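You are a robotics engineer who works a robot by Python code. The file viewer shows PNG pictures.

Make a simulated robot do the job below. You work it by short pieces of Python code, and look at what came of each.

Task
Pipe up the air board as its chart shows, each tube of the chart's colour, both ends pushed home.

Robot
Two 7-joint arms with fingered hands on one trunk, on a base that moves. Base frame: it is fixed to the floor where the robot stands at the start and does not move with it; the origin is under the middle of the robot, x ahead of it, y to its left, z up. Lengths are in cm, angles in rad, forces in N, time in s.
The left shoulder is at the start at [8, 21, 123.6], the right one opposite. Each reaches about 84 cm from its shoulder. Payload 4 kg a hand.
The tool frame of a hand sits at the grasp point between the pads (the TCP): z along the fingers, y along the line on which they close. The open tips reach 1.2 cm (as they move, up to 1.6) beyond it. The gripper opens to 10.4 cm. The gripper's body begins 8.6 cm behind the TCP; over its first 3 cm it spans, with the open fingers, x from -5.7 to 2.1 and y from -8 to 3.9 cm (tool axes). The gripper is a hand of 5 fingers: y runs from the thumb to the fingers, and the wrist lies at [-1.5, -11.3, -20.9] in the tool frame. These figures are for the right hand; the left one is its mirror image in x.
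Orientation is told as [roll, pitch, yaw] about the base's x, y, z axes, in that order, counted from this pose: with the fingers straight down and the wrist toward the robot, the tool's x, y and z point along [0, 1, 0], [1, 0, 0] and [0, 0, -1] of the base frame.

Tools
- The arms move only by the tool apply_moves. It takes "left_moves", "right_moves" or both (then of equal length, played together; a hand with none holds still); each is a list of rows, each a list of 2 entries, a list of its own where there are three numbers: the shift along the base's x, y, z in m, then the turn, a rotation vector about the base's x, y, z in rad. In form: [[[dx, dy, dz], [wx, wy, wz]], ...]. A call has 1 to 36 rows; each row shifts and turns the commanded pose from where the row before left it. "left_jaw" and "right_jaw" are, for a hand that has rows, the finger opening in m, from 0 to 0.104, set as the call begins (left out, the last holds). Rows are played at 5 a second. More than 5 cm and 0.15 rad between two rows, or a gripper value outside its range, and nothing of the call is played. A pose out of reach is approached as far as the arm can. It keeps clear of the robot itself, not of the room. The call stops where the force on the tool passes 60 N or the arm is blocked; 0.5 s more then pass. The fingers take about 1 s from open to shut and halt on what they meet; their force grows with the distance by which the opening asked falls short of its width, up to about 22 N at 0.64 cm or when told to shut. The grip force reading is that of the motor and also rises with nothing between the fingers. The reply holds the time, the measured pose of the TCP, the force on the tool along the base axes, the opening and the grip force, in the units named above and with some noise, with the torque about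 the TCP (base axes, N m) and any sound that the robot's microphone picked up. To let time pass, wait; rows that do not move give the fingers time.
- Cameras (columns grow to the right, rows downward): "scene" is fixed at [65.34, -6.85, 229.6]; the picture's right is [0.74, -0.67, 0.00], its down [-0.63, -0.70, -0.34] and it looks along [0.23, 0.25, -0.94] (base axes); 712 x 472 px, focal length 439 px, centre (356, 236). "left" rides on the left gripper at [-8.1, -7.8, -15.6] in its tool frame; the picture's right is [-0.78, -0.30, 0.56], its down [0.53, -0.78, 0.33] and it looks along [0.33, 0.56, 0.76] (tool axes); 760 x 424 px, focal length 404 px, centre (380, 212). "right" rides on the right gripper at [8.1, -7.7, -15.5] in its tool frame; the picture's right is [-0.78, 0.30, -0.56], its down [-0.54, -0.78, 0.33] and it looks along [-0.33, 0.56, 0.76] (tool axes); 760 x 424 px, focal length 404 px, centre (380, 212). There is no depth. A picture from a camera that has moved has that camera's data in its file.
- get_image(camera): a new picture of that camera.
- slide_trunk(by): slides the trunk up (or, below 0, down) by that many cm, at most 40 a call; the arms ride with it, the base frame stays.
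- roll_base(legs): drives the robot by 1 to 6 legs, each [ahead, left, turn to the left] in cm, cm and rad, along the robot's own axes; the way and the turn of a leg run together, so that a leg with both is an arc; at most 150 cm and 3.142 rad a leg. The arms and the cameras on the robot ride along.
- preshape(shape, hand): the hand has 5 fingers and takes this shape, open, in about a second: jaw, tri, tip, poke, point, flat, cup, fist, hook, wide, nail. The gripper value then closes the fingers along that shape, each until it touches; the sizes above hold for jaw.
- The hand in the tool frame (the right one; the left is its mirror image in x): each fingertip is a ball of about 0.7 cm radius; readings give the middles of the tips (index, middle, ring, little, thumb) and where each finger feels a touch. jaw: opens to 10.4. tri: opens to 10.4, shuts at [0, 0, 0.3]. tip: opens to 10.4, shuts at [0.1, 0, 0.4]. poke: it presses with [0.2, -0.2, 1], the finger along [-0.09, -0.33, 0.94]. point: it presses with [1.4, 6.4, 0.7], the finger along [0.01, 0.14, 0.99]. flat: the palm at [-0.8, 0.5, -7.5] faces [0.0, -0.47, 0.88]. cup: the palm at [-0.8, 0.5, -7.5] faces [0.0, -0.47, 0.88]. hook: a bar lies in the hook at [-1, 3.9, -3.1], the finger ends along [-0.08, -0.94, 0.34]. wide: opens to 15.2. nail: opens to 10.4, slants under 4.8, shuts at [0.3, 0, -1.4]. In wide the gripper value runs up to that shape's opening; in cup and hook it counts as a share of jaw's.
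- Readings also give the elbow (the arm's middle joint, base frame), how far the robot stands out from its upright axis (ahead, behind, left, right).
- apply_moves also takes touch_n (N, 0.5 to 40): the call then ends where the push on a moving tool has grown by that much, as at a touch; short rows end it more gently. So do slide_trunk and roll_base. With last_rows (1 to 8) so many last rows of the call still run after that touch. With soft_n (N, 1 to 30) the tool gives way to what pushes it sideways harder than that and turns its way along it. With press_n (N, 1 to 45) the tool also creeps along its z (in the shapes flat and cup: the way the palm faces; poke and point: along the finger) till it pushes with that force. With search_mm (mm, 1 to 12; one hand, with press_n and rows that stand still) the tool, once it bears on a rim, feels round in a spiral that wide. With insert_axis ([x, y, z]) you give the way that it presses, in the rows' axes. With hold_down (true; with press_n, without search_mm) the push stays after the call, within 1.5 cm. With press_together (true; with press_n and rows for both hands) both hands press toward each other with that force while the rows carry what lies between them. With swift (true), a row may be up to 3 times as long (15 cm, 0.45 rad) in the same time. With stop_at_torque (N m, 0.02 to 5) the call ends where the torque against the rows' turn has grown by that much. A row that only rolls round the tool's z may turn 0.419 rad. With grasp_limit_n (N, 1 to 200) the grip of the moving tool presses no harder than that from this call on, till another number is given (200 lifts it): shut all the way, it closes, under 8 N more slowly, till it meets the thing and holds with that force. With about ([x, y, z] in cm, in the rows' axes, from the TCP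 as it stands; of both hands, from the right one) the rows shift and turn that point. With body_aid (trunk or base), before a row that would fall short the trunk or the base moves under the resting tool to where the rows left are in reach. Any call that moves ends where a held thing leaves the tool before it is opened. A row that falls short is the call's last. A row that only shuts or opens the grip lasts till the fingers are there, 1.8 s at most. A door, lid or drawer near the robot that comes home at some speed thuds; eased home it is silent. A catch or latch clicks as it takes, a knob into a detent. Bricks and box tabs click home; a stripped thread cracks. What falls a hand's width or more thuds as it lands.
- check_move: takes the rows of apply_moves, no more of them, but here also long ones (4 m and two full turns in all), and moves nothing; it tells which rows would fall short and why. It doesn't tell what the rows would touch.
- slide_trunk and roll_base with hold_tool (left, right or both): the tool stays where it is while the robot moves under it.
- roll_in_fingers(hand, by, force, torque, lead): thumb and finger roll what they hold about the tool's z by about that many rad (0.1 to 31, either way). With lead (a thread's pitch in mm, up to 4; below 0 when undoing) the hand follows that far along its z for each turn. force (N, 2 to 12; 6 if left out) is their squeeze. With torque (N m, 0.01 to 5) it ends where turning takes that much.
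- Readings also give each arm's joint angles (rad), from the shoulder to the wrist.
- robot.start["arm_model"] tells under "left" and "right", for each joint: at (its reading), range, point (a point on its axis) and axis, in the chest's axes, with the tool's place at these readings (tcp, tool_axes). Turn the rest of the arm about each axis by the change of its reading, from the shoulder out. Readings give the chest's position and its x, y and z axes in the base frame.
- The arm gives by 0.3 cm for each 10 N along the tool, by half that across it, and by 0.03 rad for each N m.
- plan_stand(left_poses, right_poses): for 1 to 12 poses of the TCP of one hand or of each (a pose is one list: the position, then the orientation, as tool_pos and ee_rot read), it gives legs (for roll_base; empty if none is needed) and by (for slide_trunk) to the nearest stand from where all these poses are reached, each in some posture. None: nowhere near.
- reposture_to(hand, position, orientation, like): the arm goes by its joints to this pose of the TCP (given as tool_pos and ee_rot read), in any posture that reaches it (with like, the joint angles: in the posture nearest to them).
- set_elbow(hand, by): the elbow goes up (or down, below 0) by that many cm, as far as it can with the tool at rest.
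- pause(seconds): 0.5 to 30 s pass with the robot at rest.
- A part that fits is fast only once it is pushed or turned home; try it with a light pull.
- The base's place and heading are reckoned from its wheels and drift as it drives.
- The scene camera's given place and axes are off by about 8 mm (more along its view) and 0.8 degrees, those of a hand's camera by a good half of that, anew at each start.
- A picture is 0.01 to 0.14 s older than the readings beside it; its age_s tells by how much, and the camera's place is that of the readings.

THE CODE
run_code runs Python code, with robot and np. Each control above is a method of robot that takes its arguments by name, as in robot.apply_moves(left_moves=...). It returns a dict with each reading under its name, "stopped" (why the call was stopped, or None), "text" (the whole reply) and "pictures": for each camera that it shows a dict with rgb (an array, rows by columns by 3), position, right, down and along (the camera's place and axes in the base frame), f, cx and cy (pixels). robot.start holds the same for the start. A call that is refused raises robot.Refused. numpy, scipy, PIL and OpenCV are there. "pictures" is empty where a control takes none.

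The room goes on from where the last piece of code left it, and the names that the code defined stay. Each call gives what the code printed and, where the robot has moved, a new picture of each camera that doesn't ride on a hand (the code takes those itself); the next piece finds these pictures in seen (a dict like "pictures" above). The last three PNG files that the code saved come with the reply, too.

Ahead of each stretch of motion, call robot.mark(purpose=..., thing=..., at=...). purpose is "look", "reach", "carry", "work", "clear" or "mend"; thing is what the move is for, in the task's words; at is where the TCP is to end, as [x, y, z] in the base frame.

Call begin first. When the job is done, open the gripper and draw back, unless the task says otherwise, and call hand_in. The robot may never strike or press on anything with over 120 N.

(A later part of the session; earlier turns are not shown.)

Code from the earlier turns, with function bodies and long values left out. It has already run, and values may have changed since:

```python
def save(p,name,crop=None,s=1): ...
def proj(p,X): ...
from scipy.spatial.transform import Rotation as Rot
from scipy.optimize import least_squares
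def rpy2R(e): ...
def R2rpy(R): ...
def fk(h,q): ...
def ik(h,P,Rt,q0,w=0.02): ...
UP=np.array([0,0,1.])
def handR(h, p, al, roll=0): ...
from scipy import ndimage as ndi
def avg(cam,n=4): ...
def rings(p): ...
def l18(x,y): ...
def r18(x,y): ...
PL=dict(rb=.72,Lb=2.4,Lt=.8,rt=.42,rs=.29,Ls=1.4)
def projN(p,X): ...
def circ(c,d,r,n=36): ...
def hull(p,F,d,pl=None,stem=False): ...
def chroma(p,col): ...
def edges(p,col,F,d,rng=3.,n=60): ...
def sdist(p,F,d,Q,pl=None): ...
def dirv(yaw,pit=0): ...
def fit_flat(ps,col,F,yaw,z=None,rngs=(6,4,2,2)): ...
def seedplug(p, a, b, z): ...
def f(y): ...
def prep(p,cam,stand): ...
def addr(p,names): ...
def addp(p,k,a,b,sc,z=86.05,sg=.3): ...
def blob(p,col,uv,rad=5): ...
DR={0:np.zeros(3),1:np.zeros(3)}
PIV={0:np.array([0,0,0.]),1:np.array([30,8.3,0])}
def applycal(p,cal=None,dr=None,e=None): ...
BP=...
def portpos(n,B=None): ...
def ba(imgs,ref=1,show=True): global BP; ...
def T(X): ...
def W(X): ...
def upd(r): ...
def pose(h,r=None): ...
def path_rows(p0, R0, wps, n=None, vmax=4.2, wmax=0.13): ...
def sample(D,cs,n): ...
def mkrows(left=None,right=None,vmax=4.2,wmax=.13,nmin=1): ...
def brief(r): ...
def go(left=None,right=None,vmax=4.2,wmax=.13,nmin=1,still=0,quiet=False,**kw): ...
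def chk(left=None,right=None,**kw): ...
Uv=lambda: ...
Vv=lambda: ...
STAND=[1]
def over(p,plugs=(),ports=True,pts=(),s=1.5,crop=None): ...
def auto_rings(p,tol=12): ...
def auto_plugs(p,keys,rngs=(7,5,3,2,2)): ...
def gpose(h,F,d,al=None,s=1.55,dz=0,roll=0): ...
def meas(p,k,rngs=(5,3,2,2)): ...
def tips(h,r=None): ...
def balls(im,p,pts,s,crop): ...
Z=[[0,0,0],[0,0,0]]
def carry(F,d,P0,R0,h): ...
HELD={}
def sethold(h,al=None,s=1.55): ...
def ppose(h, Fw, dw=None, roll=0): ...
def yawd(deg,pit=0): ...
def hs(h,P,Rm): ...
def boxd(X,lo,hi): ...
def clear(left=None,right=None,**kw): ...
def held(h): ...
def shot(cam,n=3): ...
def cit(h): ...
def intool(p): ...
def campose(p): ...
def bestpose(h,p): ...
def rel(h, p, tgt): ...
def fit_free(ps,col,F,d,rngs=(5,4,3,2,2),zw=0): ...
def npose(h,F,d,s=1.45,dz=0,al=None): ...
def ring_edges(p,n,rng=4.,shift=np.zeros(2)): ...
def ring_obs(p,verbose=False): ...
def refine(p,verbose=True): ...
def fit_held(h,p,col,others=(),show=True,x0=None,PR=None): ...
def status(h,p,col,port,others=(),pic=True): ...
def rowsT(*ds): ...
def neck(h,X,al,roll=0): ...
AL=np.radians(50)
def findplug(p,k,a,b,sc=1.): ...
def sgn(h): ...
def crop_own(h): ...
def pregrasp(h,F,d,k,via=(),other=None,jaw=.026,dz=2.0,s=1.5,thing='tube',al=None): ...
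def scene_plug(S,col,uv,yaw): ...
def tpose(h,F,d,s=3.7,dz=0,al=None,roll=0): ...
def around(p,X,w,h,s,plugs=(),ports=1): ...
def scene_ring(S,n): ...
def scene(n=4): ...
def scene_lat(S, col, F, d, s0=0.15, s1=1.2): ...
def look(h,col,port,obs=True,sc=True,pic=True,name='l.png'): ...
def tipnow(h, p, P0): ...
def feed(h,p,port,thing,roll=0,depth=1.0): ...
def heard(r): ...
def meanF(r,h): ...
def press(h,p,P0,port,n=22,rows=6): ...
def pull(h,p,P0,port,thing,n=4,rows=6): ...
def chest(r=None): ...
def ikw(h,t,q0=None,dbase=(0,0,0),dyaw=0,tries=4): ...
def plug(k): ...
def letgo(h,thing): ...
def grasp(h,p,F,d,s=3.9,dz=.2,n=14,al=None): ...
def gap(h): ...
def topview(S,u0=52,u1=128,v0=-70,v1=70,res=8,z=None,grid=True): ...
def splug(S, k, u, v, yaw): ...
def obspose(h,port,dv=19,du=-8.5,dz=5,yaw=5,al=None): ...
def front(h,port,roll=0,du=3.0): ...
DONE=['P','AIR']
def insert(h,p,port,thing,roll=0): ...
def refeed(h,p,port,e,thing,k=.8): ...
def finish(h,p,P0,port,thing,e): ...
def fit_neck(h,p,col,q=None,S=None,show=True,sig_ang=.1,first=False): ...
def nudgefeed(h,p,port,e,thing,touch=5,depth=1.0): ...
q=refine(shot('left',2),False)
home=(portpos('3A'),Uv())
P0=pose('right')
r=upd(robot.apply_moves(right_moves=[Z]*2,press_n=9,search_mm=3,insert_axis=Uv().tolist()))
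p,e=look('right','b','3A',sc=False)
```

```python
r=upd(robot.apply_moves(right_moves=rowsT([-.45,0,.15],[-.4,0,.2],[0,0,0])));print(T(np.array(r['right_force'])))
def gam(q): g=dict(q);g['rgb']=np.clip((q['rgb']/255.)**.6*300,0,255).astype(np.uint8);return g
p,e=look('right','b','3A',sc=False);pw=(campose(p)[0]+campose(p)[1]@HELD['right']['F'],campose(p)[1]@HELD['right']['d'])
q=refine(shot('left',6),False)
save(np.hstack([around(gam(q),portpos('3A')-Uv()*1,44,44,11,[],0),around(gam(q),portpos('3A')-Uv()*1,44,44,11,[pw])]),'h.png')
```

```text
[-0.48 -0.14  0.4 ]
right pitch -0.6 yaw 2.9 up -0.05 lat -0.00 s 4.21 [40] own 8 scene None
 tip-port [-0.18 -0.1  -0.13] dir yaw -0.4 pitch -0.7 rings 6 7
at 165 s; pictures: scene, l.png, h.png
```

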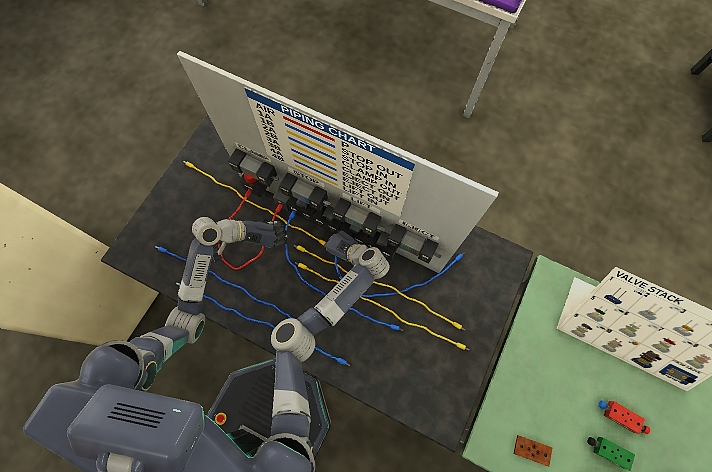

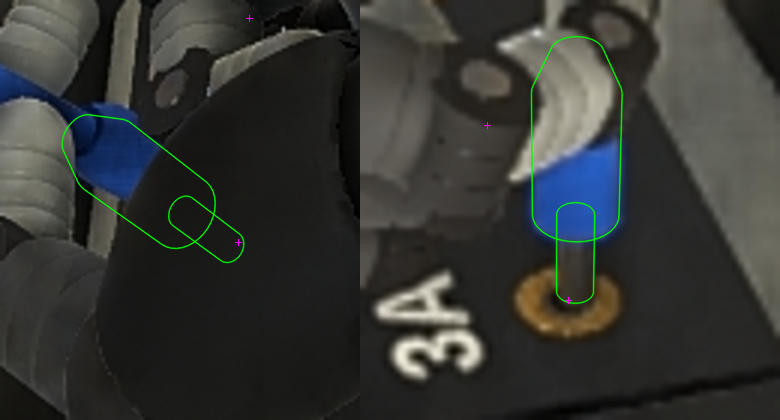

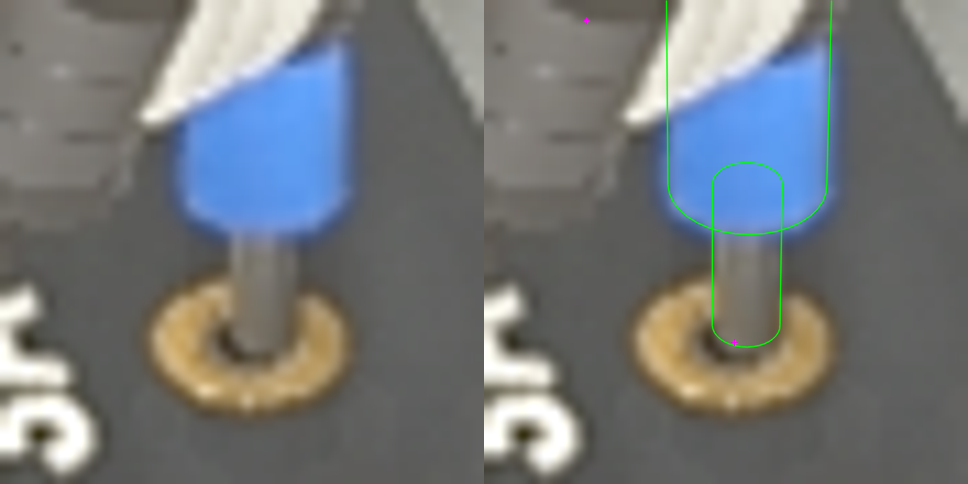

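```python
p=refine(shot('right',6),False);P,Rm=campose(p);H=HELD['right'];Fw,dw=P+Rm@H['F'],Rm@H['d']
a=proj(p,Fw-dw*2.2);ax=proj(p,Fw)-a;L_=np.linalg.norm(ax);ax/=L_;side=np.array([ax[1],-ax[0]])
Q=edges(p,'b',Fw,dw,3,n=160);sd_=sdist(p,Fw,dw,Q)
for t_,s_,e_ in zip((Q-a)@ax/L_*2.2,(Q-a)@side,sd_):
    if abs(s_)>9: print('(%.1f %.0f %.1f)'%(t_,s_,e_),end=' ')
save(np.hstack([around(gam(p),Fw-dw*2,60,60,8,[],0),around(gam(p),Fw-dw*2,60,60,8,[(Fw,dw)])]),'h.png')
```

```text
(-0.2 16 3.4) (-0.2 17 3.4) (-0.0 17 3.2) (0.0 17 3.2) (0.1 15 2.1) (0.1 14 1.0) (0.2 14 0.6) (0.3 13 0.0) (0.3 13 -0.3) (0.4 13 -0.2) (0.5 13 -0.2) (0.5 13 -0.3) (0.6 13 -0.2) (0.6 13 -0.0) (0.7 13 -0.0) (0.8 13 0.1) (0.8 13 0.2) (0.9 13 -0.1) (0.9 -10 -3.8) (0.8 -10 -3.7) (0.8 -10 -3.7) (0.7 -10 -3.7) (0.7 -10 -3.7) (0.6 -10 -3.5) (0.5 -10 -3.5) (0.5 -10 -3.4) (0.4 -10 -3.4) (0.3 -10 -3.3) (0.3 -10 -3.3) (0.2 -10 -3.1) (0.2 -11 -3.0) (0.1 -11 -2.9) (0.1 -11 -2.9) (-0.0 -11 -2.7) (-0.0 -11 -2.6) (-0.1 -11 -2.4) (-0.1 -11 -2.2) (-0.2 -11 -1.7) (-0.3 -10 -1.5) (-0.3 -10 -1.5) (-0.4 -10 -1.5) (-0.4 -9 -1.5) (-1.1 9 3.1) (-1.0 10 3.4) (-0.4 15 3.7) (-0.3 16 3.6)
at 165 s; pictures: h.png
```

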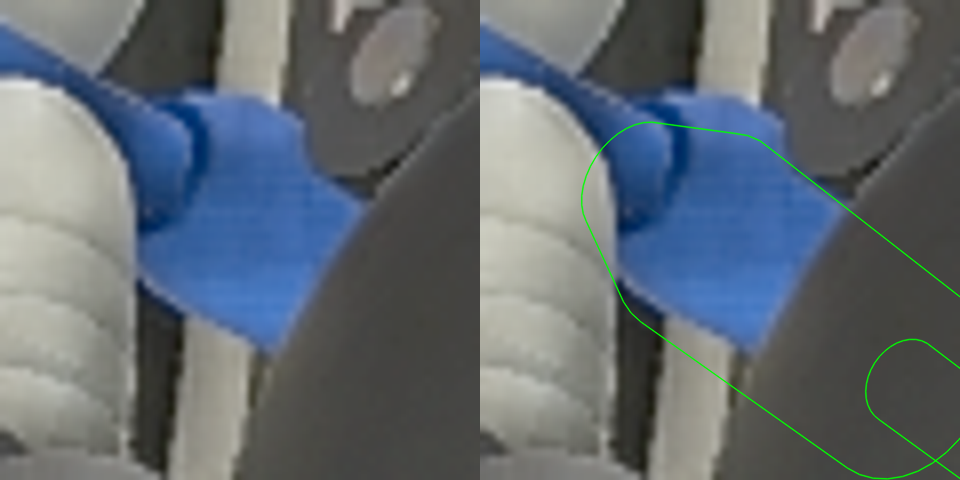

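```python
t_=(Q-a)@ax/L_*2.2;s_=(Q-a)@side;Qo=Q[((s_<-9)&(t_>-.15)&(t_<.85))|((s_>9)&(t_<.02)&(t_>-.45))]
Qq=edges(q,'b',Fw,dw,2,n=90);a2=proj(q,Fw-dw*1.1);Qq=Qq[(Qq-a2)@(proj(q,Fw)-a2)>0]
c0w=P+Rm@H['c0']
def f(y):
    d=dirv(y[3],y[4]);F=y[:3];return np.r_[sdist(p,F,d,Qo)/.6,sdist(q,F,d,Qq)/.7,np.cross(c0w-F,d)/.15]
r=least_squares(f,np.r_[Fw,np.arctan2(dw[1],dw[0]),np.arcsin(dw[2])],loss='soft_l1',x_scale=[1,1,1,.3,.3]);F2,d2=r.x[:3],dirv(*r.x[3:])
print(T(F2+1.4*d2)-T(portpos('3A')),np.degrees(T(d2)),'s',(F2-c0w)@d2,np.abs(r.fun).mean())
save(np.hstack([around(gam(p),Fw-dw*2,60,60,7,[(F2,d2)]),around(gam(q),portpos('3A')-Uv()*1,42,42,10,[(F2,d2)])]),'h.png')
```

```text
[-0.35  0.24 -0.05] [57.21  3.14 -0.41] s 4.050129098457048 0.2760504484217696
at 165 s; pictures: h.png
```

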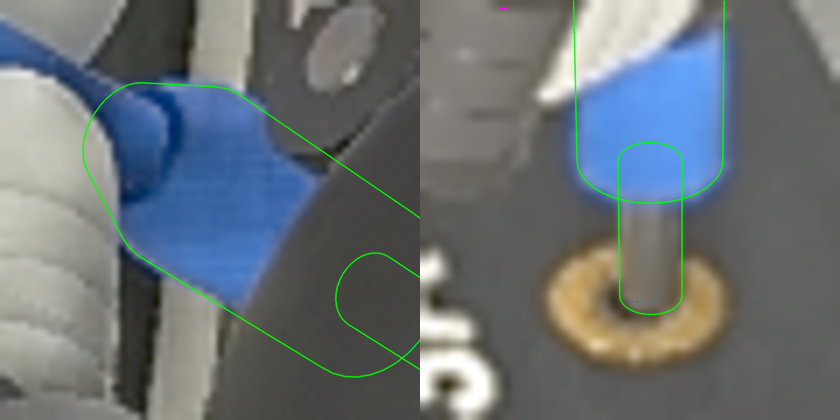

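```python
H.update(F=Rm.T@(F2-P),d=Rm.T@d2)
r,e,P0=nudgefeed('right',p,'3A',np.array([-.35,-.0+.24,-.07]),'blue tube into 3A',depth=.75)
q=refine(shot('left',2),False);home=(portpos('3A'),Uv());save(around(q,home[0],130,90,4,[home]),'h.png')
```

```text
feed stopped in row 6 ( tip-port [0.11 0.17 0.01] F [-2.89  0.54 -0.7 ] []
at 166 s; pictures: scene, h.png
```

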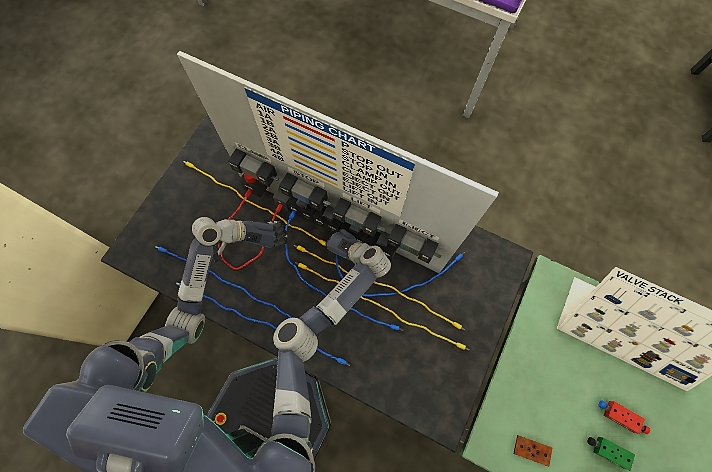

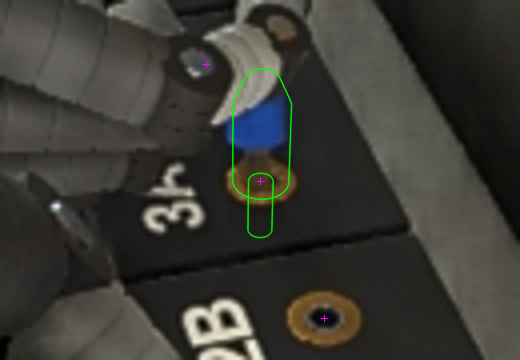

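```python
pPrev=p;print('pinch before',T(campose(pPrev)[0]+campose(pPrev)[1]@H['c0'])-T(portpos('3A')))
def fit12(F2,d2,pic=True):
    p=refine(shot('right',5),False);q=refine(shot('left',5),False);P,Rm=campose(p);c0w=P+Rm@H['c0'];Fw,dw=P+Rm@H['F'],Rm@H['d']
    for rng in (4,3,2):
        a=proj(p,Fw-dw*2.2);ax=proj(p,Fw)-a;L_=np.linalg.norm(ax);ax/=L_;side=np.array([ax[1],-ax[0]]);Q=edges(p,'b',Fw,dw,rng,n=160)
        t_=(Q-a)@ax/L_*2.2;s_=(Q-a)@side;Qo=Q[((s_<-9)&(t_>-.15)&(t_<.85))|((s_>9)&(t_<.02)&(t_>-.45))]
        Qq=edges(q,'b',Fw,dw,rng,n=90);a2=proj(q,Fw-dw*.8);Qq=Qq[(Qq-a2)@(proj(q,Fw)-a2)>0]
        def f(y):
            d=dirv(y[3],y[4]);F=y[:3];return np.r_[sdist(p,F,d,Qo)/.6,sdist(q,F,d,Qq)/.7,np.cross(c0w-F,d)/.15]
        r=least_squares(f,np.r_[Fw,np.arctan2(dw[1],dw[0]),np.arcsin(dw[2])],loss='soft_l1',x_scale=[1,1,1,.3,.3]);Fw,dw=r.x[:3],dirv(*r.x[3:])
    e=T(Fw+1.4*dw)-T(portpos('3A'));print('tip',e,np.degrees(T(dw))[1:],'s %.2f'%((Fw-c0w)@dw),'pinch',T(c0w)-T(portpos('3A')),len(Qo),len(Qq))
    H.update(F=Rm.T@(Fw-P),d=Rm.T@dw)
    save(np.hstack([around(gam(p),Fw-dw*2,60,60,7,[(Fw,dw)]),around(gam(q),portpos('3A')-Uv()*1,42,42,10,[],0),around(gam(q),portpos('3A')-Uv()*1,42,42,10,[(Fw,dw)])]),'h.png');return p,e
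p,e=fit12(F2,d2)
```

```text
pinch before [-5.79 -0.07 -0.02]
tip [-0.01  0.06  0.13] [ 3.51 -0.29] s 3.86 pinch [-5.26 -0.22  0.08] 24 32
at 166 s; pictures: h.png
```

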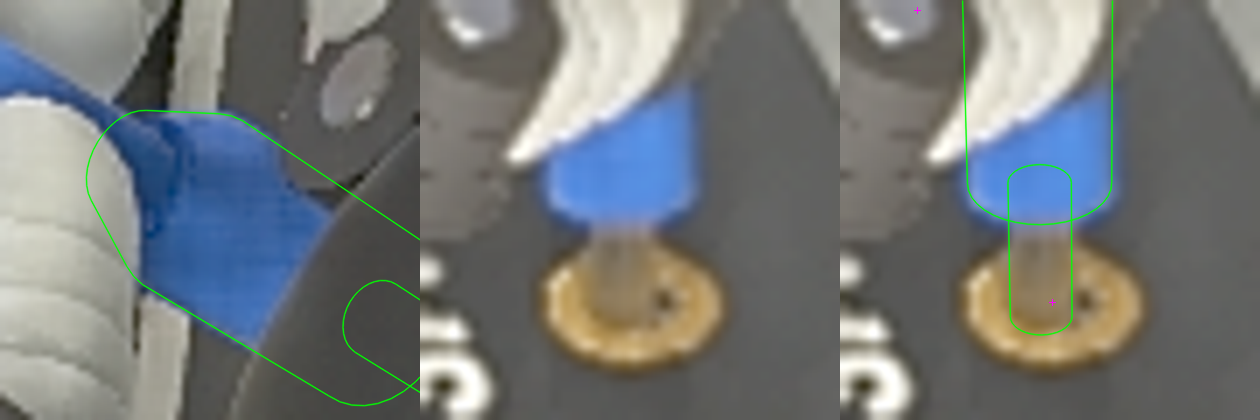

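```python
r=upd(robot.apply_moves(right_moves=rowsT([-.4,0,0],[-.4,0,-.1],[0,0,0])))
p,e=fit12(0,0)
r=upd(robot.apply_moves(right_moves=rowsT([max(0,-.2-e[0]),-e[1],-e[2]],[0,0,0])))
p,e=fit12(0,0)
```

```text
tip [-0.51  0.01  0.07] [3.7  1.44] s 4.02 pinch [-5.92 -0.28 -0.04] 24 34
tip [-0.18  0.01 -0.02] [3.91 0.19] s 4.03 pinch [-5.6  -0.3  -0.06] 23 34
at 168 s; pictures: scene, h.png
```

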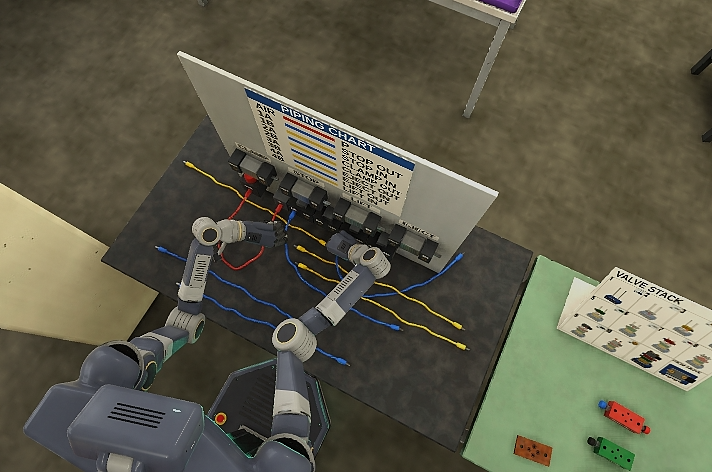

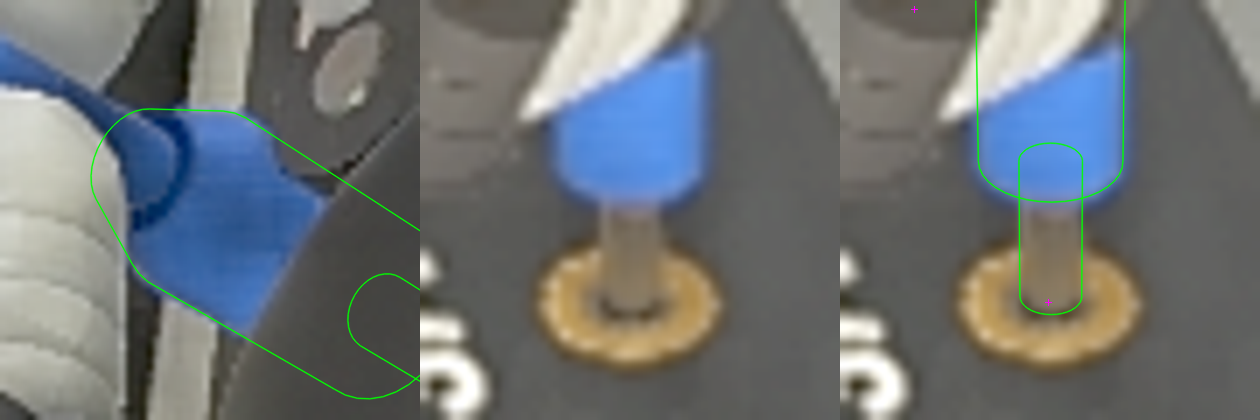

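```python
P0=pose('right')
r=upd(robot.apply_moves(right_moves=rowsT([.2,0,0],[.2,0,.02],[.15,.12,.02],[.15,.12,.02],[.15,.05,0],[.1,0,0]),touch_n=5));print(r['stopped'],T(np.array(r['right_force'])),T(tipnow('right',p,P0))-T(portpos('3A')),[l for l in r['text'].split('\n') if 'touch' in l])
q=refine(shot('left',2),False);save(around(gam(q),home[0],130,90,4,[home]),'h.png')
```

```text
None [-4.59 -0.85  0.2 ] [ 0.66  0.32 -0.05] []
at 170 s; pictures: scene, h.png
```

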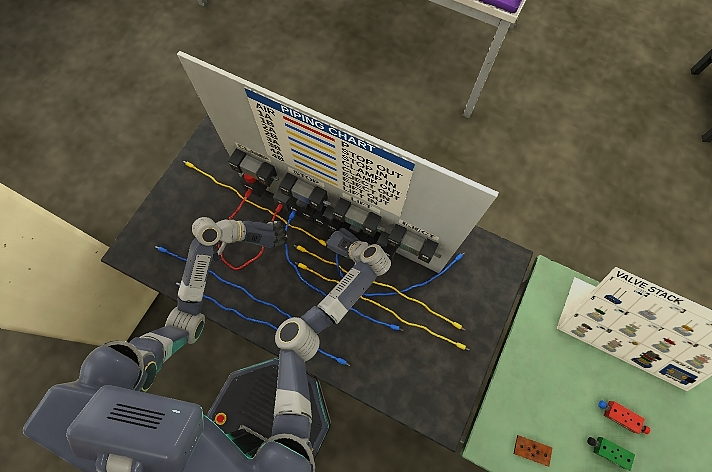

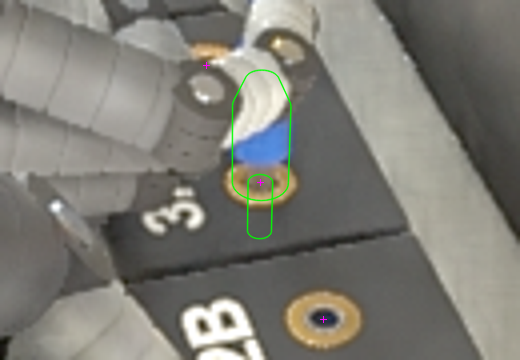

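```python
def lean(h,deg,n=3):
    P,Rm=pose(h);c=P+Rm@HELD[h]['c0'];Rn=Rot.from_rotvec(-Vv()*np.radians(deg)).as_matrix()@Rm
    return go(**{h:[(c-Rn@HELD[h]['c0'],Rn)]},nmin=n,quiet=True)
P,Rm=pose('right');c=Rm@H['c0']
r=upd(robot.apply_moves(right_moves=[[[0,0,0],(-Vv()*np.radians(4.5)).tolist()]]*3,about=c.tolist()));print(T(np.array(r['right_force'])))
r=press('right',p,P0,'3A');print([l for l in r['text'].split('\n') if 'touch' in l])
ok=any('snap' in x for x in heard(r))
if ok: r=pull('right',p,P0,'3A','blue tube in 3A');DONE.append('3A')
q=refine(shot('left',2),False);save(around(gam(q),home[0],130,90,4,[home]),'h.png')
S=scene(3);save(topview(S,55,128,-65,30,9),'s.png')
```

```text
[-2.4  -0.71 -0.5 ]
press None [] tip-port [1.67 0.44 1.12] F [-16.75   0.59  -1.8 ] open 0.1
['right_touch: [[-0.09, 0.33, -1.28], -, -, -, -]']
at 172 s; pictures: scene, h.png, s.png
```

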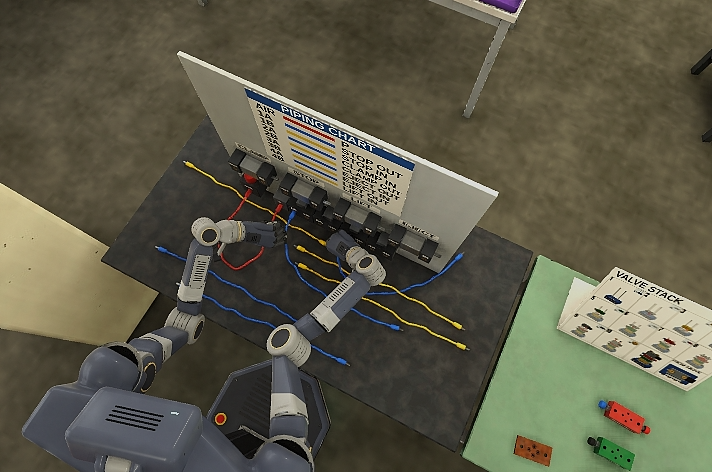

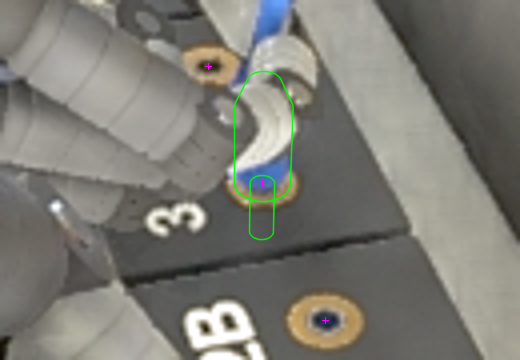

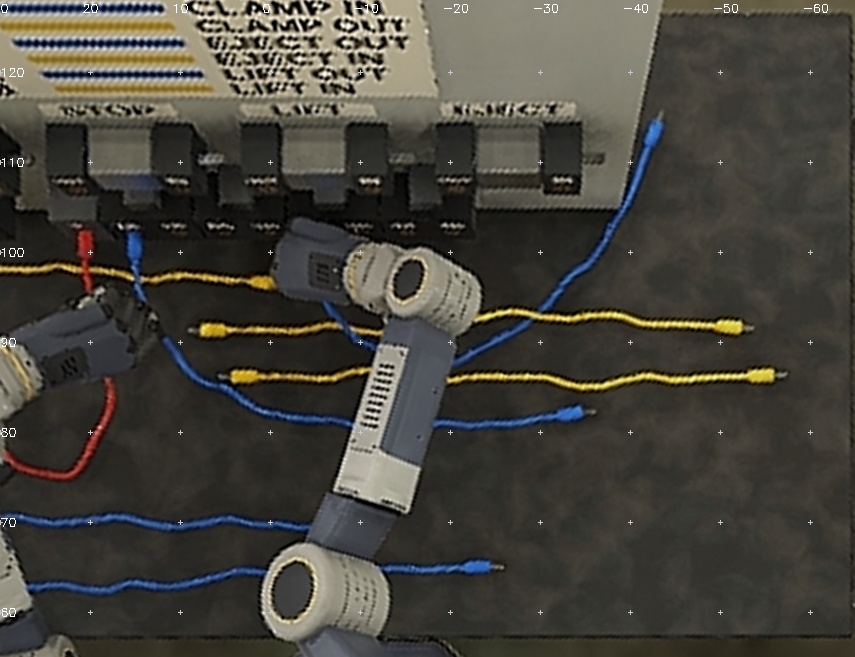

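```python
r=press('right',p,P0,'3A',n=24,rows=6);print([l for l in r['text'].split('\n') if 'touch' in l])
ok=any('snap' in x for x in heard(r))
if ok: r=pull('right',p,P0,'3A','blue tube in 3A');DONE.append('3A')
q=refine(shot('left',2),False);save(around(gam(q),home[0],130,90,4,[home]),'h.png')
```

```text
press None ['heard: snap'] tip-port [2.1  0.63 1.24] F [-22.58   0.41  -2.4 ] open 0.2
['right_touch: [[0.03, 0.3, -1.38], -, -, -, [-0.14, -0.58, -1.4]]']
pull None [] tip-port [1.08 0.2  1.22] F [ 6.89  1.59 -0.7 ] mean [-3.85  1.02 -1.25]
at 175 s; pictures: scene, h.png
```

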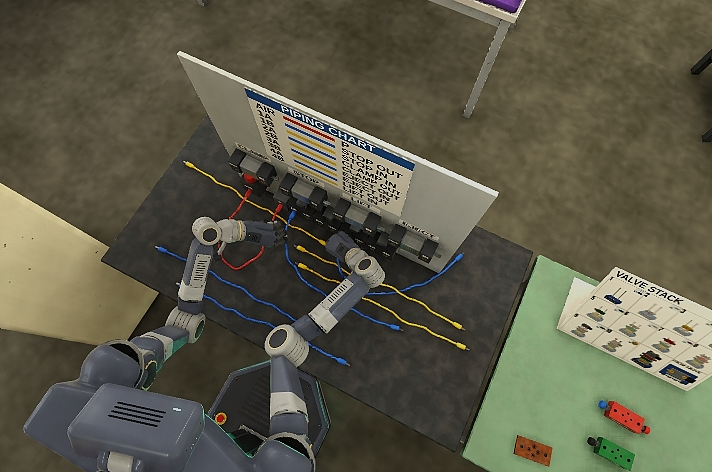

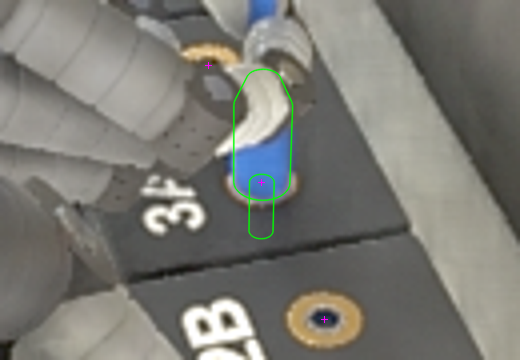

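```python
AG=np.radians(41)
up=letgo('right','blue tube for 3A')
F,d=splug(S,'b2R',82.2,-33.3,-86)
p,F,d=pregrasp('right',F,d,'b2R',via=[up,(W([86,-20,98]),handR('right',yawd(-50),AG))],jaw=.02,dz=2.2,s=3.9,thing='blue tube for STOP OUT',al=AG)
save(over(p,[(F,d)],0,s=2,crop=(200,120,500,400)),'l.png')
```

```text
b2R [ 82.08 -33.4   86.81]
15 rows; min hand-hand 9.7, board 1.3, table 2.1; max sep 47.0
t 179.6 stopped: None
  left [91.71 12.98 99.06] F [-0.3   0.33 -0.1 ] open 2.07 grip 0.1 elb [52.59 22.58 97.09] q [ 0.3   0.57 -0.16  1.52  0.91 -1.41 -1.93]
  right [ 82.06 -31.8   87.93] F [0.96 0.28 0.2 ] open 2.06 grip 0.0 elb [ 44.45  -3.74 102.23] q [-1.2   0.77  1.67  1.72 -0.89 -0.69 -0.8 ]
  > right joints allow a turn about the tool's z of: [0.175, -2.967]
right no rings
b2R [ 81.97 -33.18  86.81] yaw -81.6 36 0.11
at 180 s; pictures: scene, l.png
```

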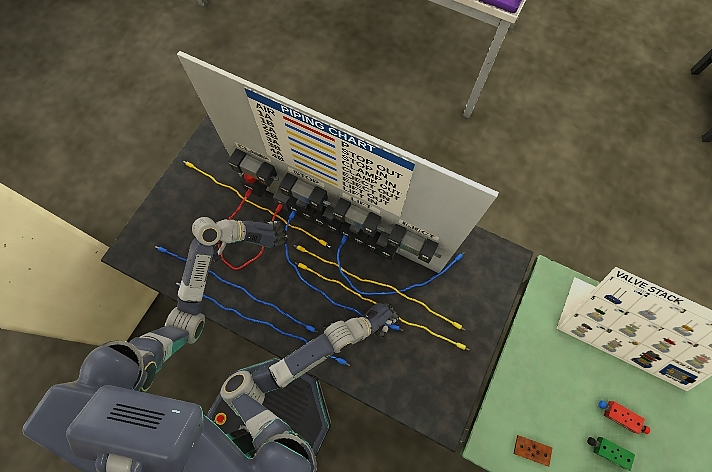

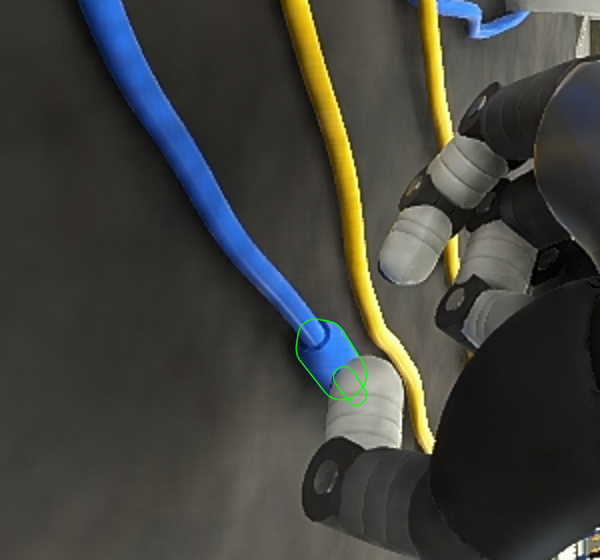

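```python
robot.mark(purpose='reach',thing='blue tube for STOP OUT',at=npose('right',F,d,s=3.9,al=AG)[0].tolist())
r=upd(robot.set_elbow(hand='right',by=-8));print(T(np.array(r['right_elbow'])),r['right_joint angles'])
p=shot('right');F,d=meas(p,'b2R')
r=grasp('right',p,F,d,al=AG,n=20)
P0,R0_=pose('right')
wr=[(P0+UP*3,R0_),ppose('right',W([83,-14,100]),yawd(-50,15)),ppose('right',W([90,8,107]),yawd(-12,15)),front('right','STOP_OUT',0,2.7)]
wl=[obspose('left','STOP_OUT')]
clear(wl,wr);chk(wl,wr)
robot.mark(purpose='carry',thing='blue tube for STOP OUT',at=wr[-1][0].tolist())
r=go(wl,wr,vmax=3.5,wmax=.12);print(gap('right'))
p,e=look('right','b','STOP_OUT')
```

```text
[ 41.53 -16.57  94.55] [-1.021, 0.295, 1.082, 1.721, -0.749, -1.051, -0.372]
b2R [ 81.97 -33.18  86.81] yaw -81.6 36 0.19
grasp None gap 1.51 [ 0.44  0.41 -1.34] [ 0.24 -1.1  -1.37] grip 19.8 F [0.05 0.2  0.1 ]
16 rows; min hand-hand 9.2, board 4.3, table 1.9; max sep 47.6
16 rows: every row is in reach
left fingertips at the last pose, as now bent (base frame): [[73.6, 60.9, 113.3], [71.2, 62.5, 116.2], [71.6, 62.9, 118.0], [71.7, 63.1, 119.3], [72.6, 64.4, 113.4]]
right fingertips at the last pose, as now bent (base frame): [[82.3, 46.5, 107.4], [81.1, 45.3, 111.0], [82.0, 45.2, 112.7], [82.5, 45.2, 113.8], [82.9, 45.1, 107.5]]
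t 188.4 stopped: None
  left [ 91.58  33.04 112.61] F [ 0.05  0.41 -0.2 ] open 2.07 grip 0.0 elb [ 59.14  32.61 106.95] q [ 0.62  1.06 -0.02  1.18  1.1  -1.83 -2.05]
  right [ 94.58  14.61 106.64] F [ 0.08  0.5  -0.2 ] open 0.0 grip 20.0 elb [ 55.83  -3.17 109.65] q [-0.84  1.14  0.6   1.02 -0.12 -1.2  -1.52]
  > left joints allow a turn about the tool's z of: [1.571, -4.189]
  > right joints allow a turn about the tool's z of: [1.222, -0.873]
(1.46, -5.85)
right pitch 3.4 yaw -1.9 up -0.17 lat 0.00 s 4.11 [40] own 31 scene 0.19 (115)
 tip-port [-1.21  0.04 -0.01] dir yaw -1.9 pitch 3.3 rings 3 10
at 189 s; pictures: scene, l.png
```

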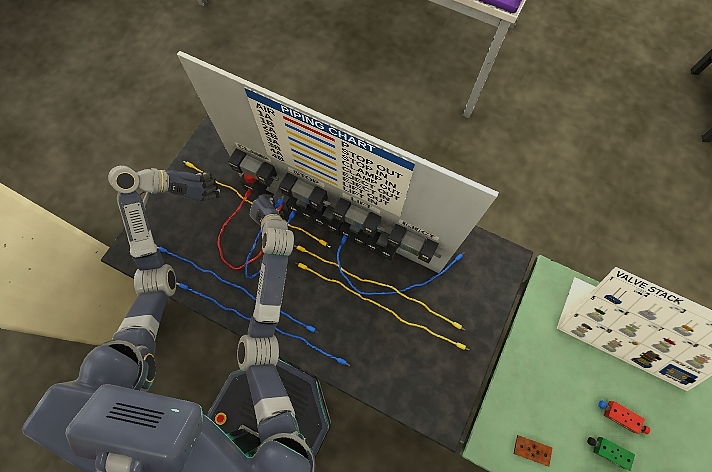

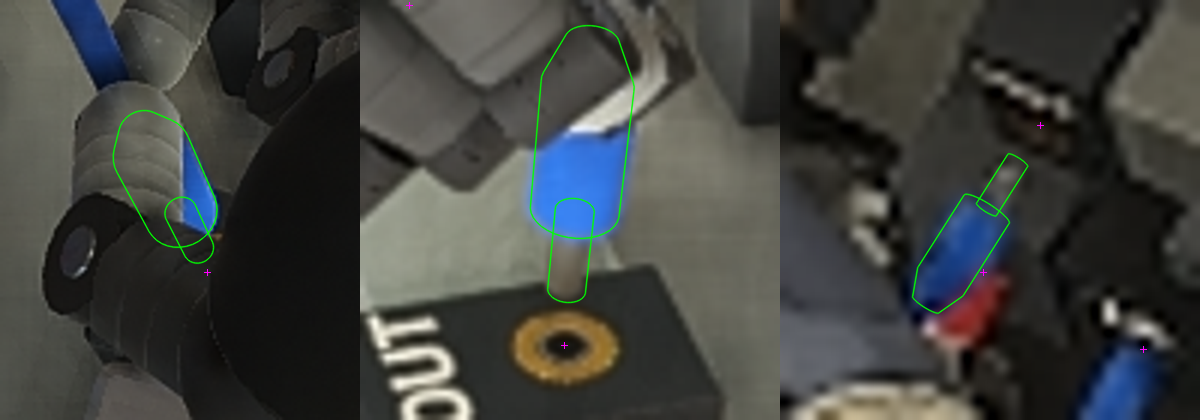

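```python
def aim(h,p,e,col,port,thing,roll=0,sc=True,tol=.05):
    robot.mark(purpose='work',thing=thing,at=ppose(h,portpos(port),roll=np.radians(roll))[0].tolist())
    if e[0]<-.6:
        t=rel(h,p,ppose(h,portpos(port)-Uv()*1.8,roll=np.radians(roll)));go(**{h:[t]},vmax=.8,wmax=.05,nmin=2,quiet=True)
        p,e=look(h,col,port,sc=sc)
    for i in range(3):
        if np.hypot(e[1],e[2])<tol: break
        upd(robot.apply_moves(**{h+'_moves':rowsT([np.clip(-.25-e[0],-.3,.15),-e[1],-e[2]])}))
        p,e=look(h,col,port,sc=sc)
    return p,e
def drive(h,p,e,port,thing):
    P0=pose(h);P,Rm=campose(p);dt=T(Rm@HELD[h]['d']);st_=np.clip(dt[1:]*5.3,-.35,.35)
    rows=rowsT([-e[0]/2,-e[1],-e[2]],[-e[0]/2+.05,0,0],[.2,0,0],[.2,st_[0]/2,st_[1]/2],[.2,st_[0]/2,st_[1]/2],[.2,0,0])
    r=upd(robot.apply_moves(**{h+'_moves':rows},touch_n=5));e=T(tipnow(h,p,P0))-T(portpos(port));print('feed',r['stopped'] and r['stopped'][:18],'tip-port',e,'F',T(np.array(r[h+'_force'])))
    ok=False
    if e[0]>.42:
        r=press(h,p,P0,port,n=23,rows=7);ok=any('snap' in x for x in heard(r))
        if not ok and T(tipnow(h,p,P0))[0]-BP['ul']>1.15: r=press(h,p,P0,port,n=25,rows=6);ok=any('snap' in x for x in heard(r))
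        if ok: r=pull(h,p,P0,port,thing,n=4,rows=6);ok=T(np.array(r[h+'_force']))[0]>2
    if ok: DONE.append(port)
    print('OK' if ok else 'NOT HOME',port)
    q=refine(shot('left' if h=='right' else 'right',2),False);home=(portpos(port),Uv());save(around(q,home[0],70,70,4,[home]),'h.png');return ok
p,e=aim('right',p,e,'b','STOP_OUT','blue tube into STOP OUT')
ok=drive('right',p,e,'STOP_OUT','blue tube into STOP OUT')
```

```text
right pitch 2.7 yaw -1.5 up -0.11 lat -0.03 s 4.10 [40] own 30 scene 0.33 (101)
 tip-port [-0.4  -0.12  0.03] dir yaw 0.3 pitch -0.7 rings 3 11
right pitch 2.8 yaw -1.5 up -0.12 lat -0.02 s 4.08 [41] own 30 scene 0.21 (107)
 tip-port [-0.23 -0.13  0.03] dir yaw 0.3 pitch -0.6 rings 3 11
right pitch 3.4 yaw -1.7 up -0.16 lat -0.01 s 4.08 [40] own 30 scene 0.21 (98)
 tip-port [-0.21  0.02 -0.07] dir yaw 0.2 pitch -0.0 rings 3 10
right pitch 3.4 yaw -1.9 up -0.16 lat 0.00 s 4.09 [41] own 30 scene 0.37 (96)
 tip-port [-0.25  0.03  0.06] dir yaw 0.0 pitch 0.0 rings 3 10
feed None tip-port [0.74 0.08 0.02] F [-6.06  0.34  0.  ]
press None ['heard: snap'] tip-port [ 1.95  0.25 -0.05] F [-17.62  -2.61   0.1 ] open 0.0
pull None [] tip-port [ 1.3  -0.16  0.06] F [ 5.71 -0.42  0.6 ] mean [-0.61 -0.24  0.37]
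OK STOP_OUT
at 197 s; pictures: scene, l.png, h.png
```

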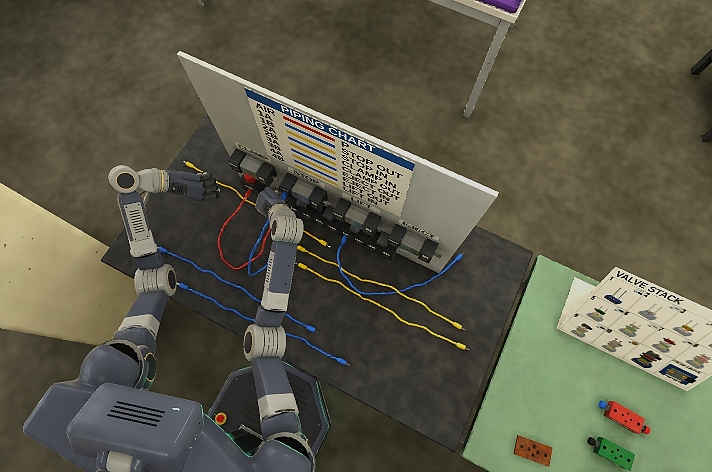

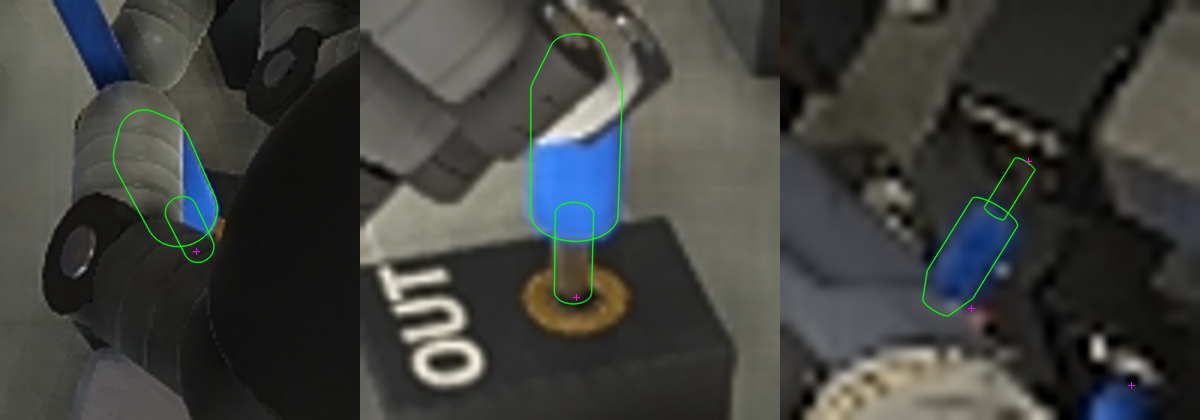

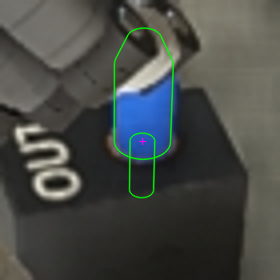

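```python
def cordat(p,col,u,v,rad=2.2,z=None):
    z=BP['zt']-.36 if z is None else z;res=10;c=np.array([u,v],float)
    sig=chroma(p,col)
    for it in range(3):
        g=np.arange(-rad,rad+.01,.1);U_,V_=np.meshgrid(c[0]+g,c[1]+g);X=U_.ravel()[:,None]*Uv()+V_.ravel()[:,None]*Vv()+z*UP;q=projN(p,X)-.5
        w=ndi.map_coordinates(sig,[q[:,1],q[:,0]],order=1);w=np.clip(w-.4*w.max(),0,None)*((U_.ravel()-c[0])**2+(V_.ravel()-c[1])**2<rad**2)
        P=np.c_[U_.ravel(),V_.ravel()];m=(w@P)/w.sum();C=((P-m)*w[:,None]).T@(P-m);dd=np.linalg.eigh(C)[1][:,1];n=np.array([-dd[1],dd[0]]);c=c+n*((m-c)@n)
    return c,np.degrees(np.arctan2(dd[1],dd[0]))
S=scene(4);c,yw=cordat(S,'b',98.5,-34);yw=(yw+90)%180-90;print(c,yw)
up=letgo('right','blue tube for STOP OUT')
d=yawd(yw);N=W([c[0],c[1],BP['zt']-.15])
t=npose('right',N+3.9*d,d,s=3.9,dz=2.2,al=AG)
wr=[up,(W([88,0,108]),handR('right',yawd(-10),AG)),(W([92,-30,96]),handR('right',d,AG)),t]
wl=[(W([86,18,110]),handR('left',yawd(0),AL))]
clear(wl,wr);chk(wl,wr)
robot.mark(purpose='reach',thing='blue tube for EJECT OUT',at=t[0].tolist())
r=go(wl,wr)
p=refine(shot('right'));c2,yw2=cordat(p,'b',*c,1.5);print(c2,yw2)
S=scene(3);save(topview(S,55,128,-65,45,8),'s.png');save(over(p,[],0,s=1.5,pts=[W([*c2,BP['zt']-.36])],crop=(200,120,500,400)),'l.png')
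```

```text
[ 98.14 -34.28] -52.240936177318616
17 rows; min hand-hand 8.3, board -1.6, table 1.9; max sep 58.9
17 rows: every row is in reach
left fingertips at the last pose, as now bent (base frame): [[73.6, 44.8, 110.7], [71.1, 46.2, 113.6], [71.4, 46.6, 115.4], [71.5, 46.8, 116.7], [72.3, 48.1, 110.7]]
right fingertips at the last pose, as now bent (base frame): [[105.1, 3.8, 88.7], [102.9, 2.7, 92.0], [103.2, 2.1, 93.8], [103.5, 1.8, 95.0], [103.1, 0.8, 88.8]]
t 202.5 stopped: None
  left [ 85.94  17.97 109.84] F [-0.05  0.44  1.  ] open 2.07 grip 0.1 elb [54.64 25.12 99.18] q [ 0.41  0.69 -0.1   1.82  0.95 -1.72 -1.65]
  right [ 99.18 -35.29  87.9 ] F [ 0.46  0.36 -0.6 ] open 2.0 grip 0.0 elb [ 57.1  -16.48 100.67] q [-0.3   0.74  0.93  1.16 -0.08 -0.85 -1.61]
  > left joints allow a turn about the tool's z of: [2.967, -5.934]
  > right joints allow a turn about the tool's z of: [2.269, -1.571]
right no rings
[ 98.82 -33.85] 123.72539377251174
at 203 s; pictures: scene, s.png, l.png
```

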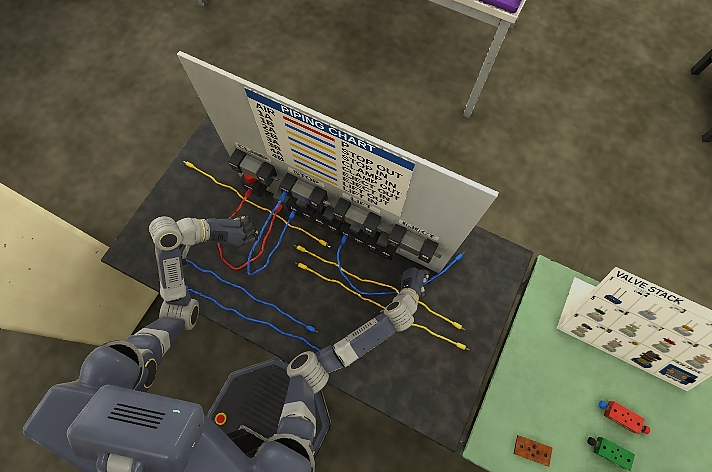

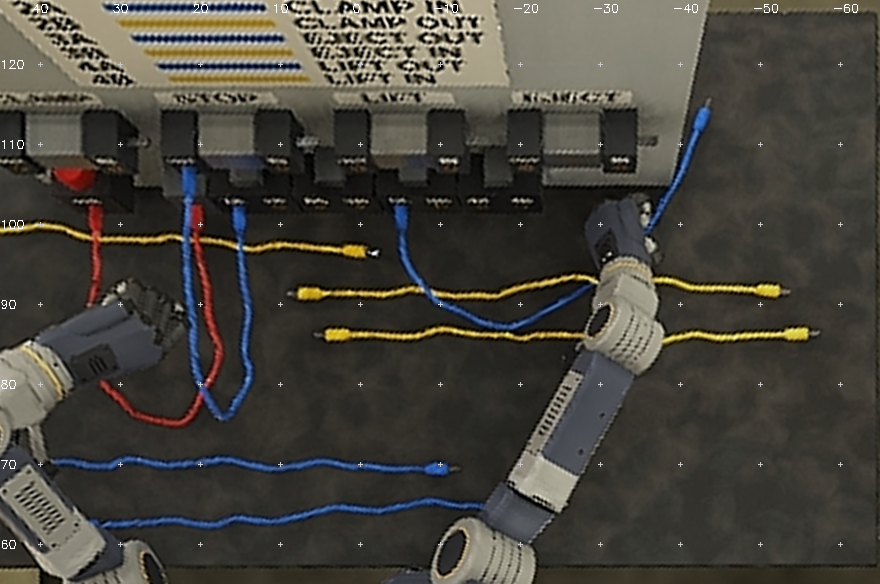

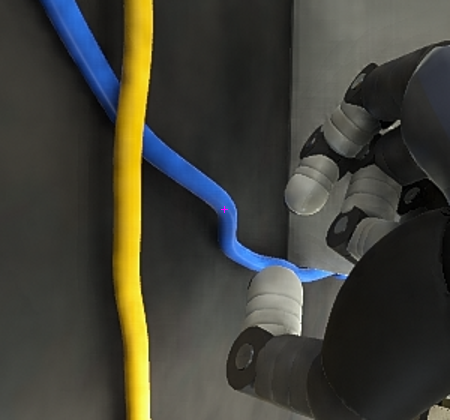

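```python
import inspect
print(STAND,DR,PIV)
S=scene(5);save(topview(S),'top.png')
pr=refine(shot('right'));save(gam(pr),'r.png',s=1.6)
pl=refine(shot('left'));save(gam(pl),'l.png',s=1.3)
```

```text
[1] {0: array([-0.25, -0.54,  0.01]), 1: array([0., 0., 0.])} {0: array([0., 0., 0.]), 1: array([30. ,  8.3,  0. ])}
right no rings
left ['P', '1B', '2A', '2B', '3B', '4A', '4B', 'CLAMP_IN', 'LIFT_OUT', 'LIFT_IN', 'EJECT_OUT', 'EJECT_IN'] e [-0.06 -0.1  -0.01] res 0.43
at 203 s; pictures: top.png, r.png, l.png
```

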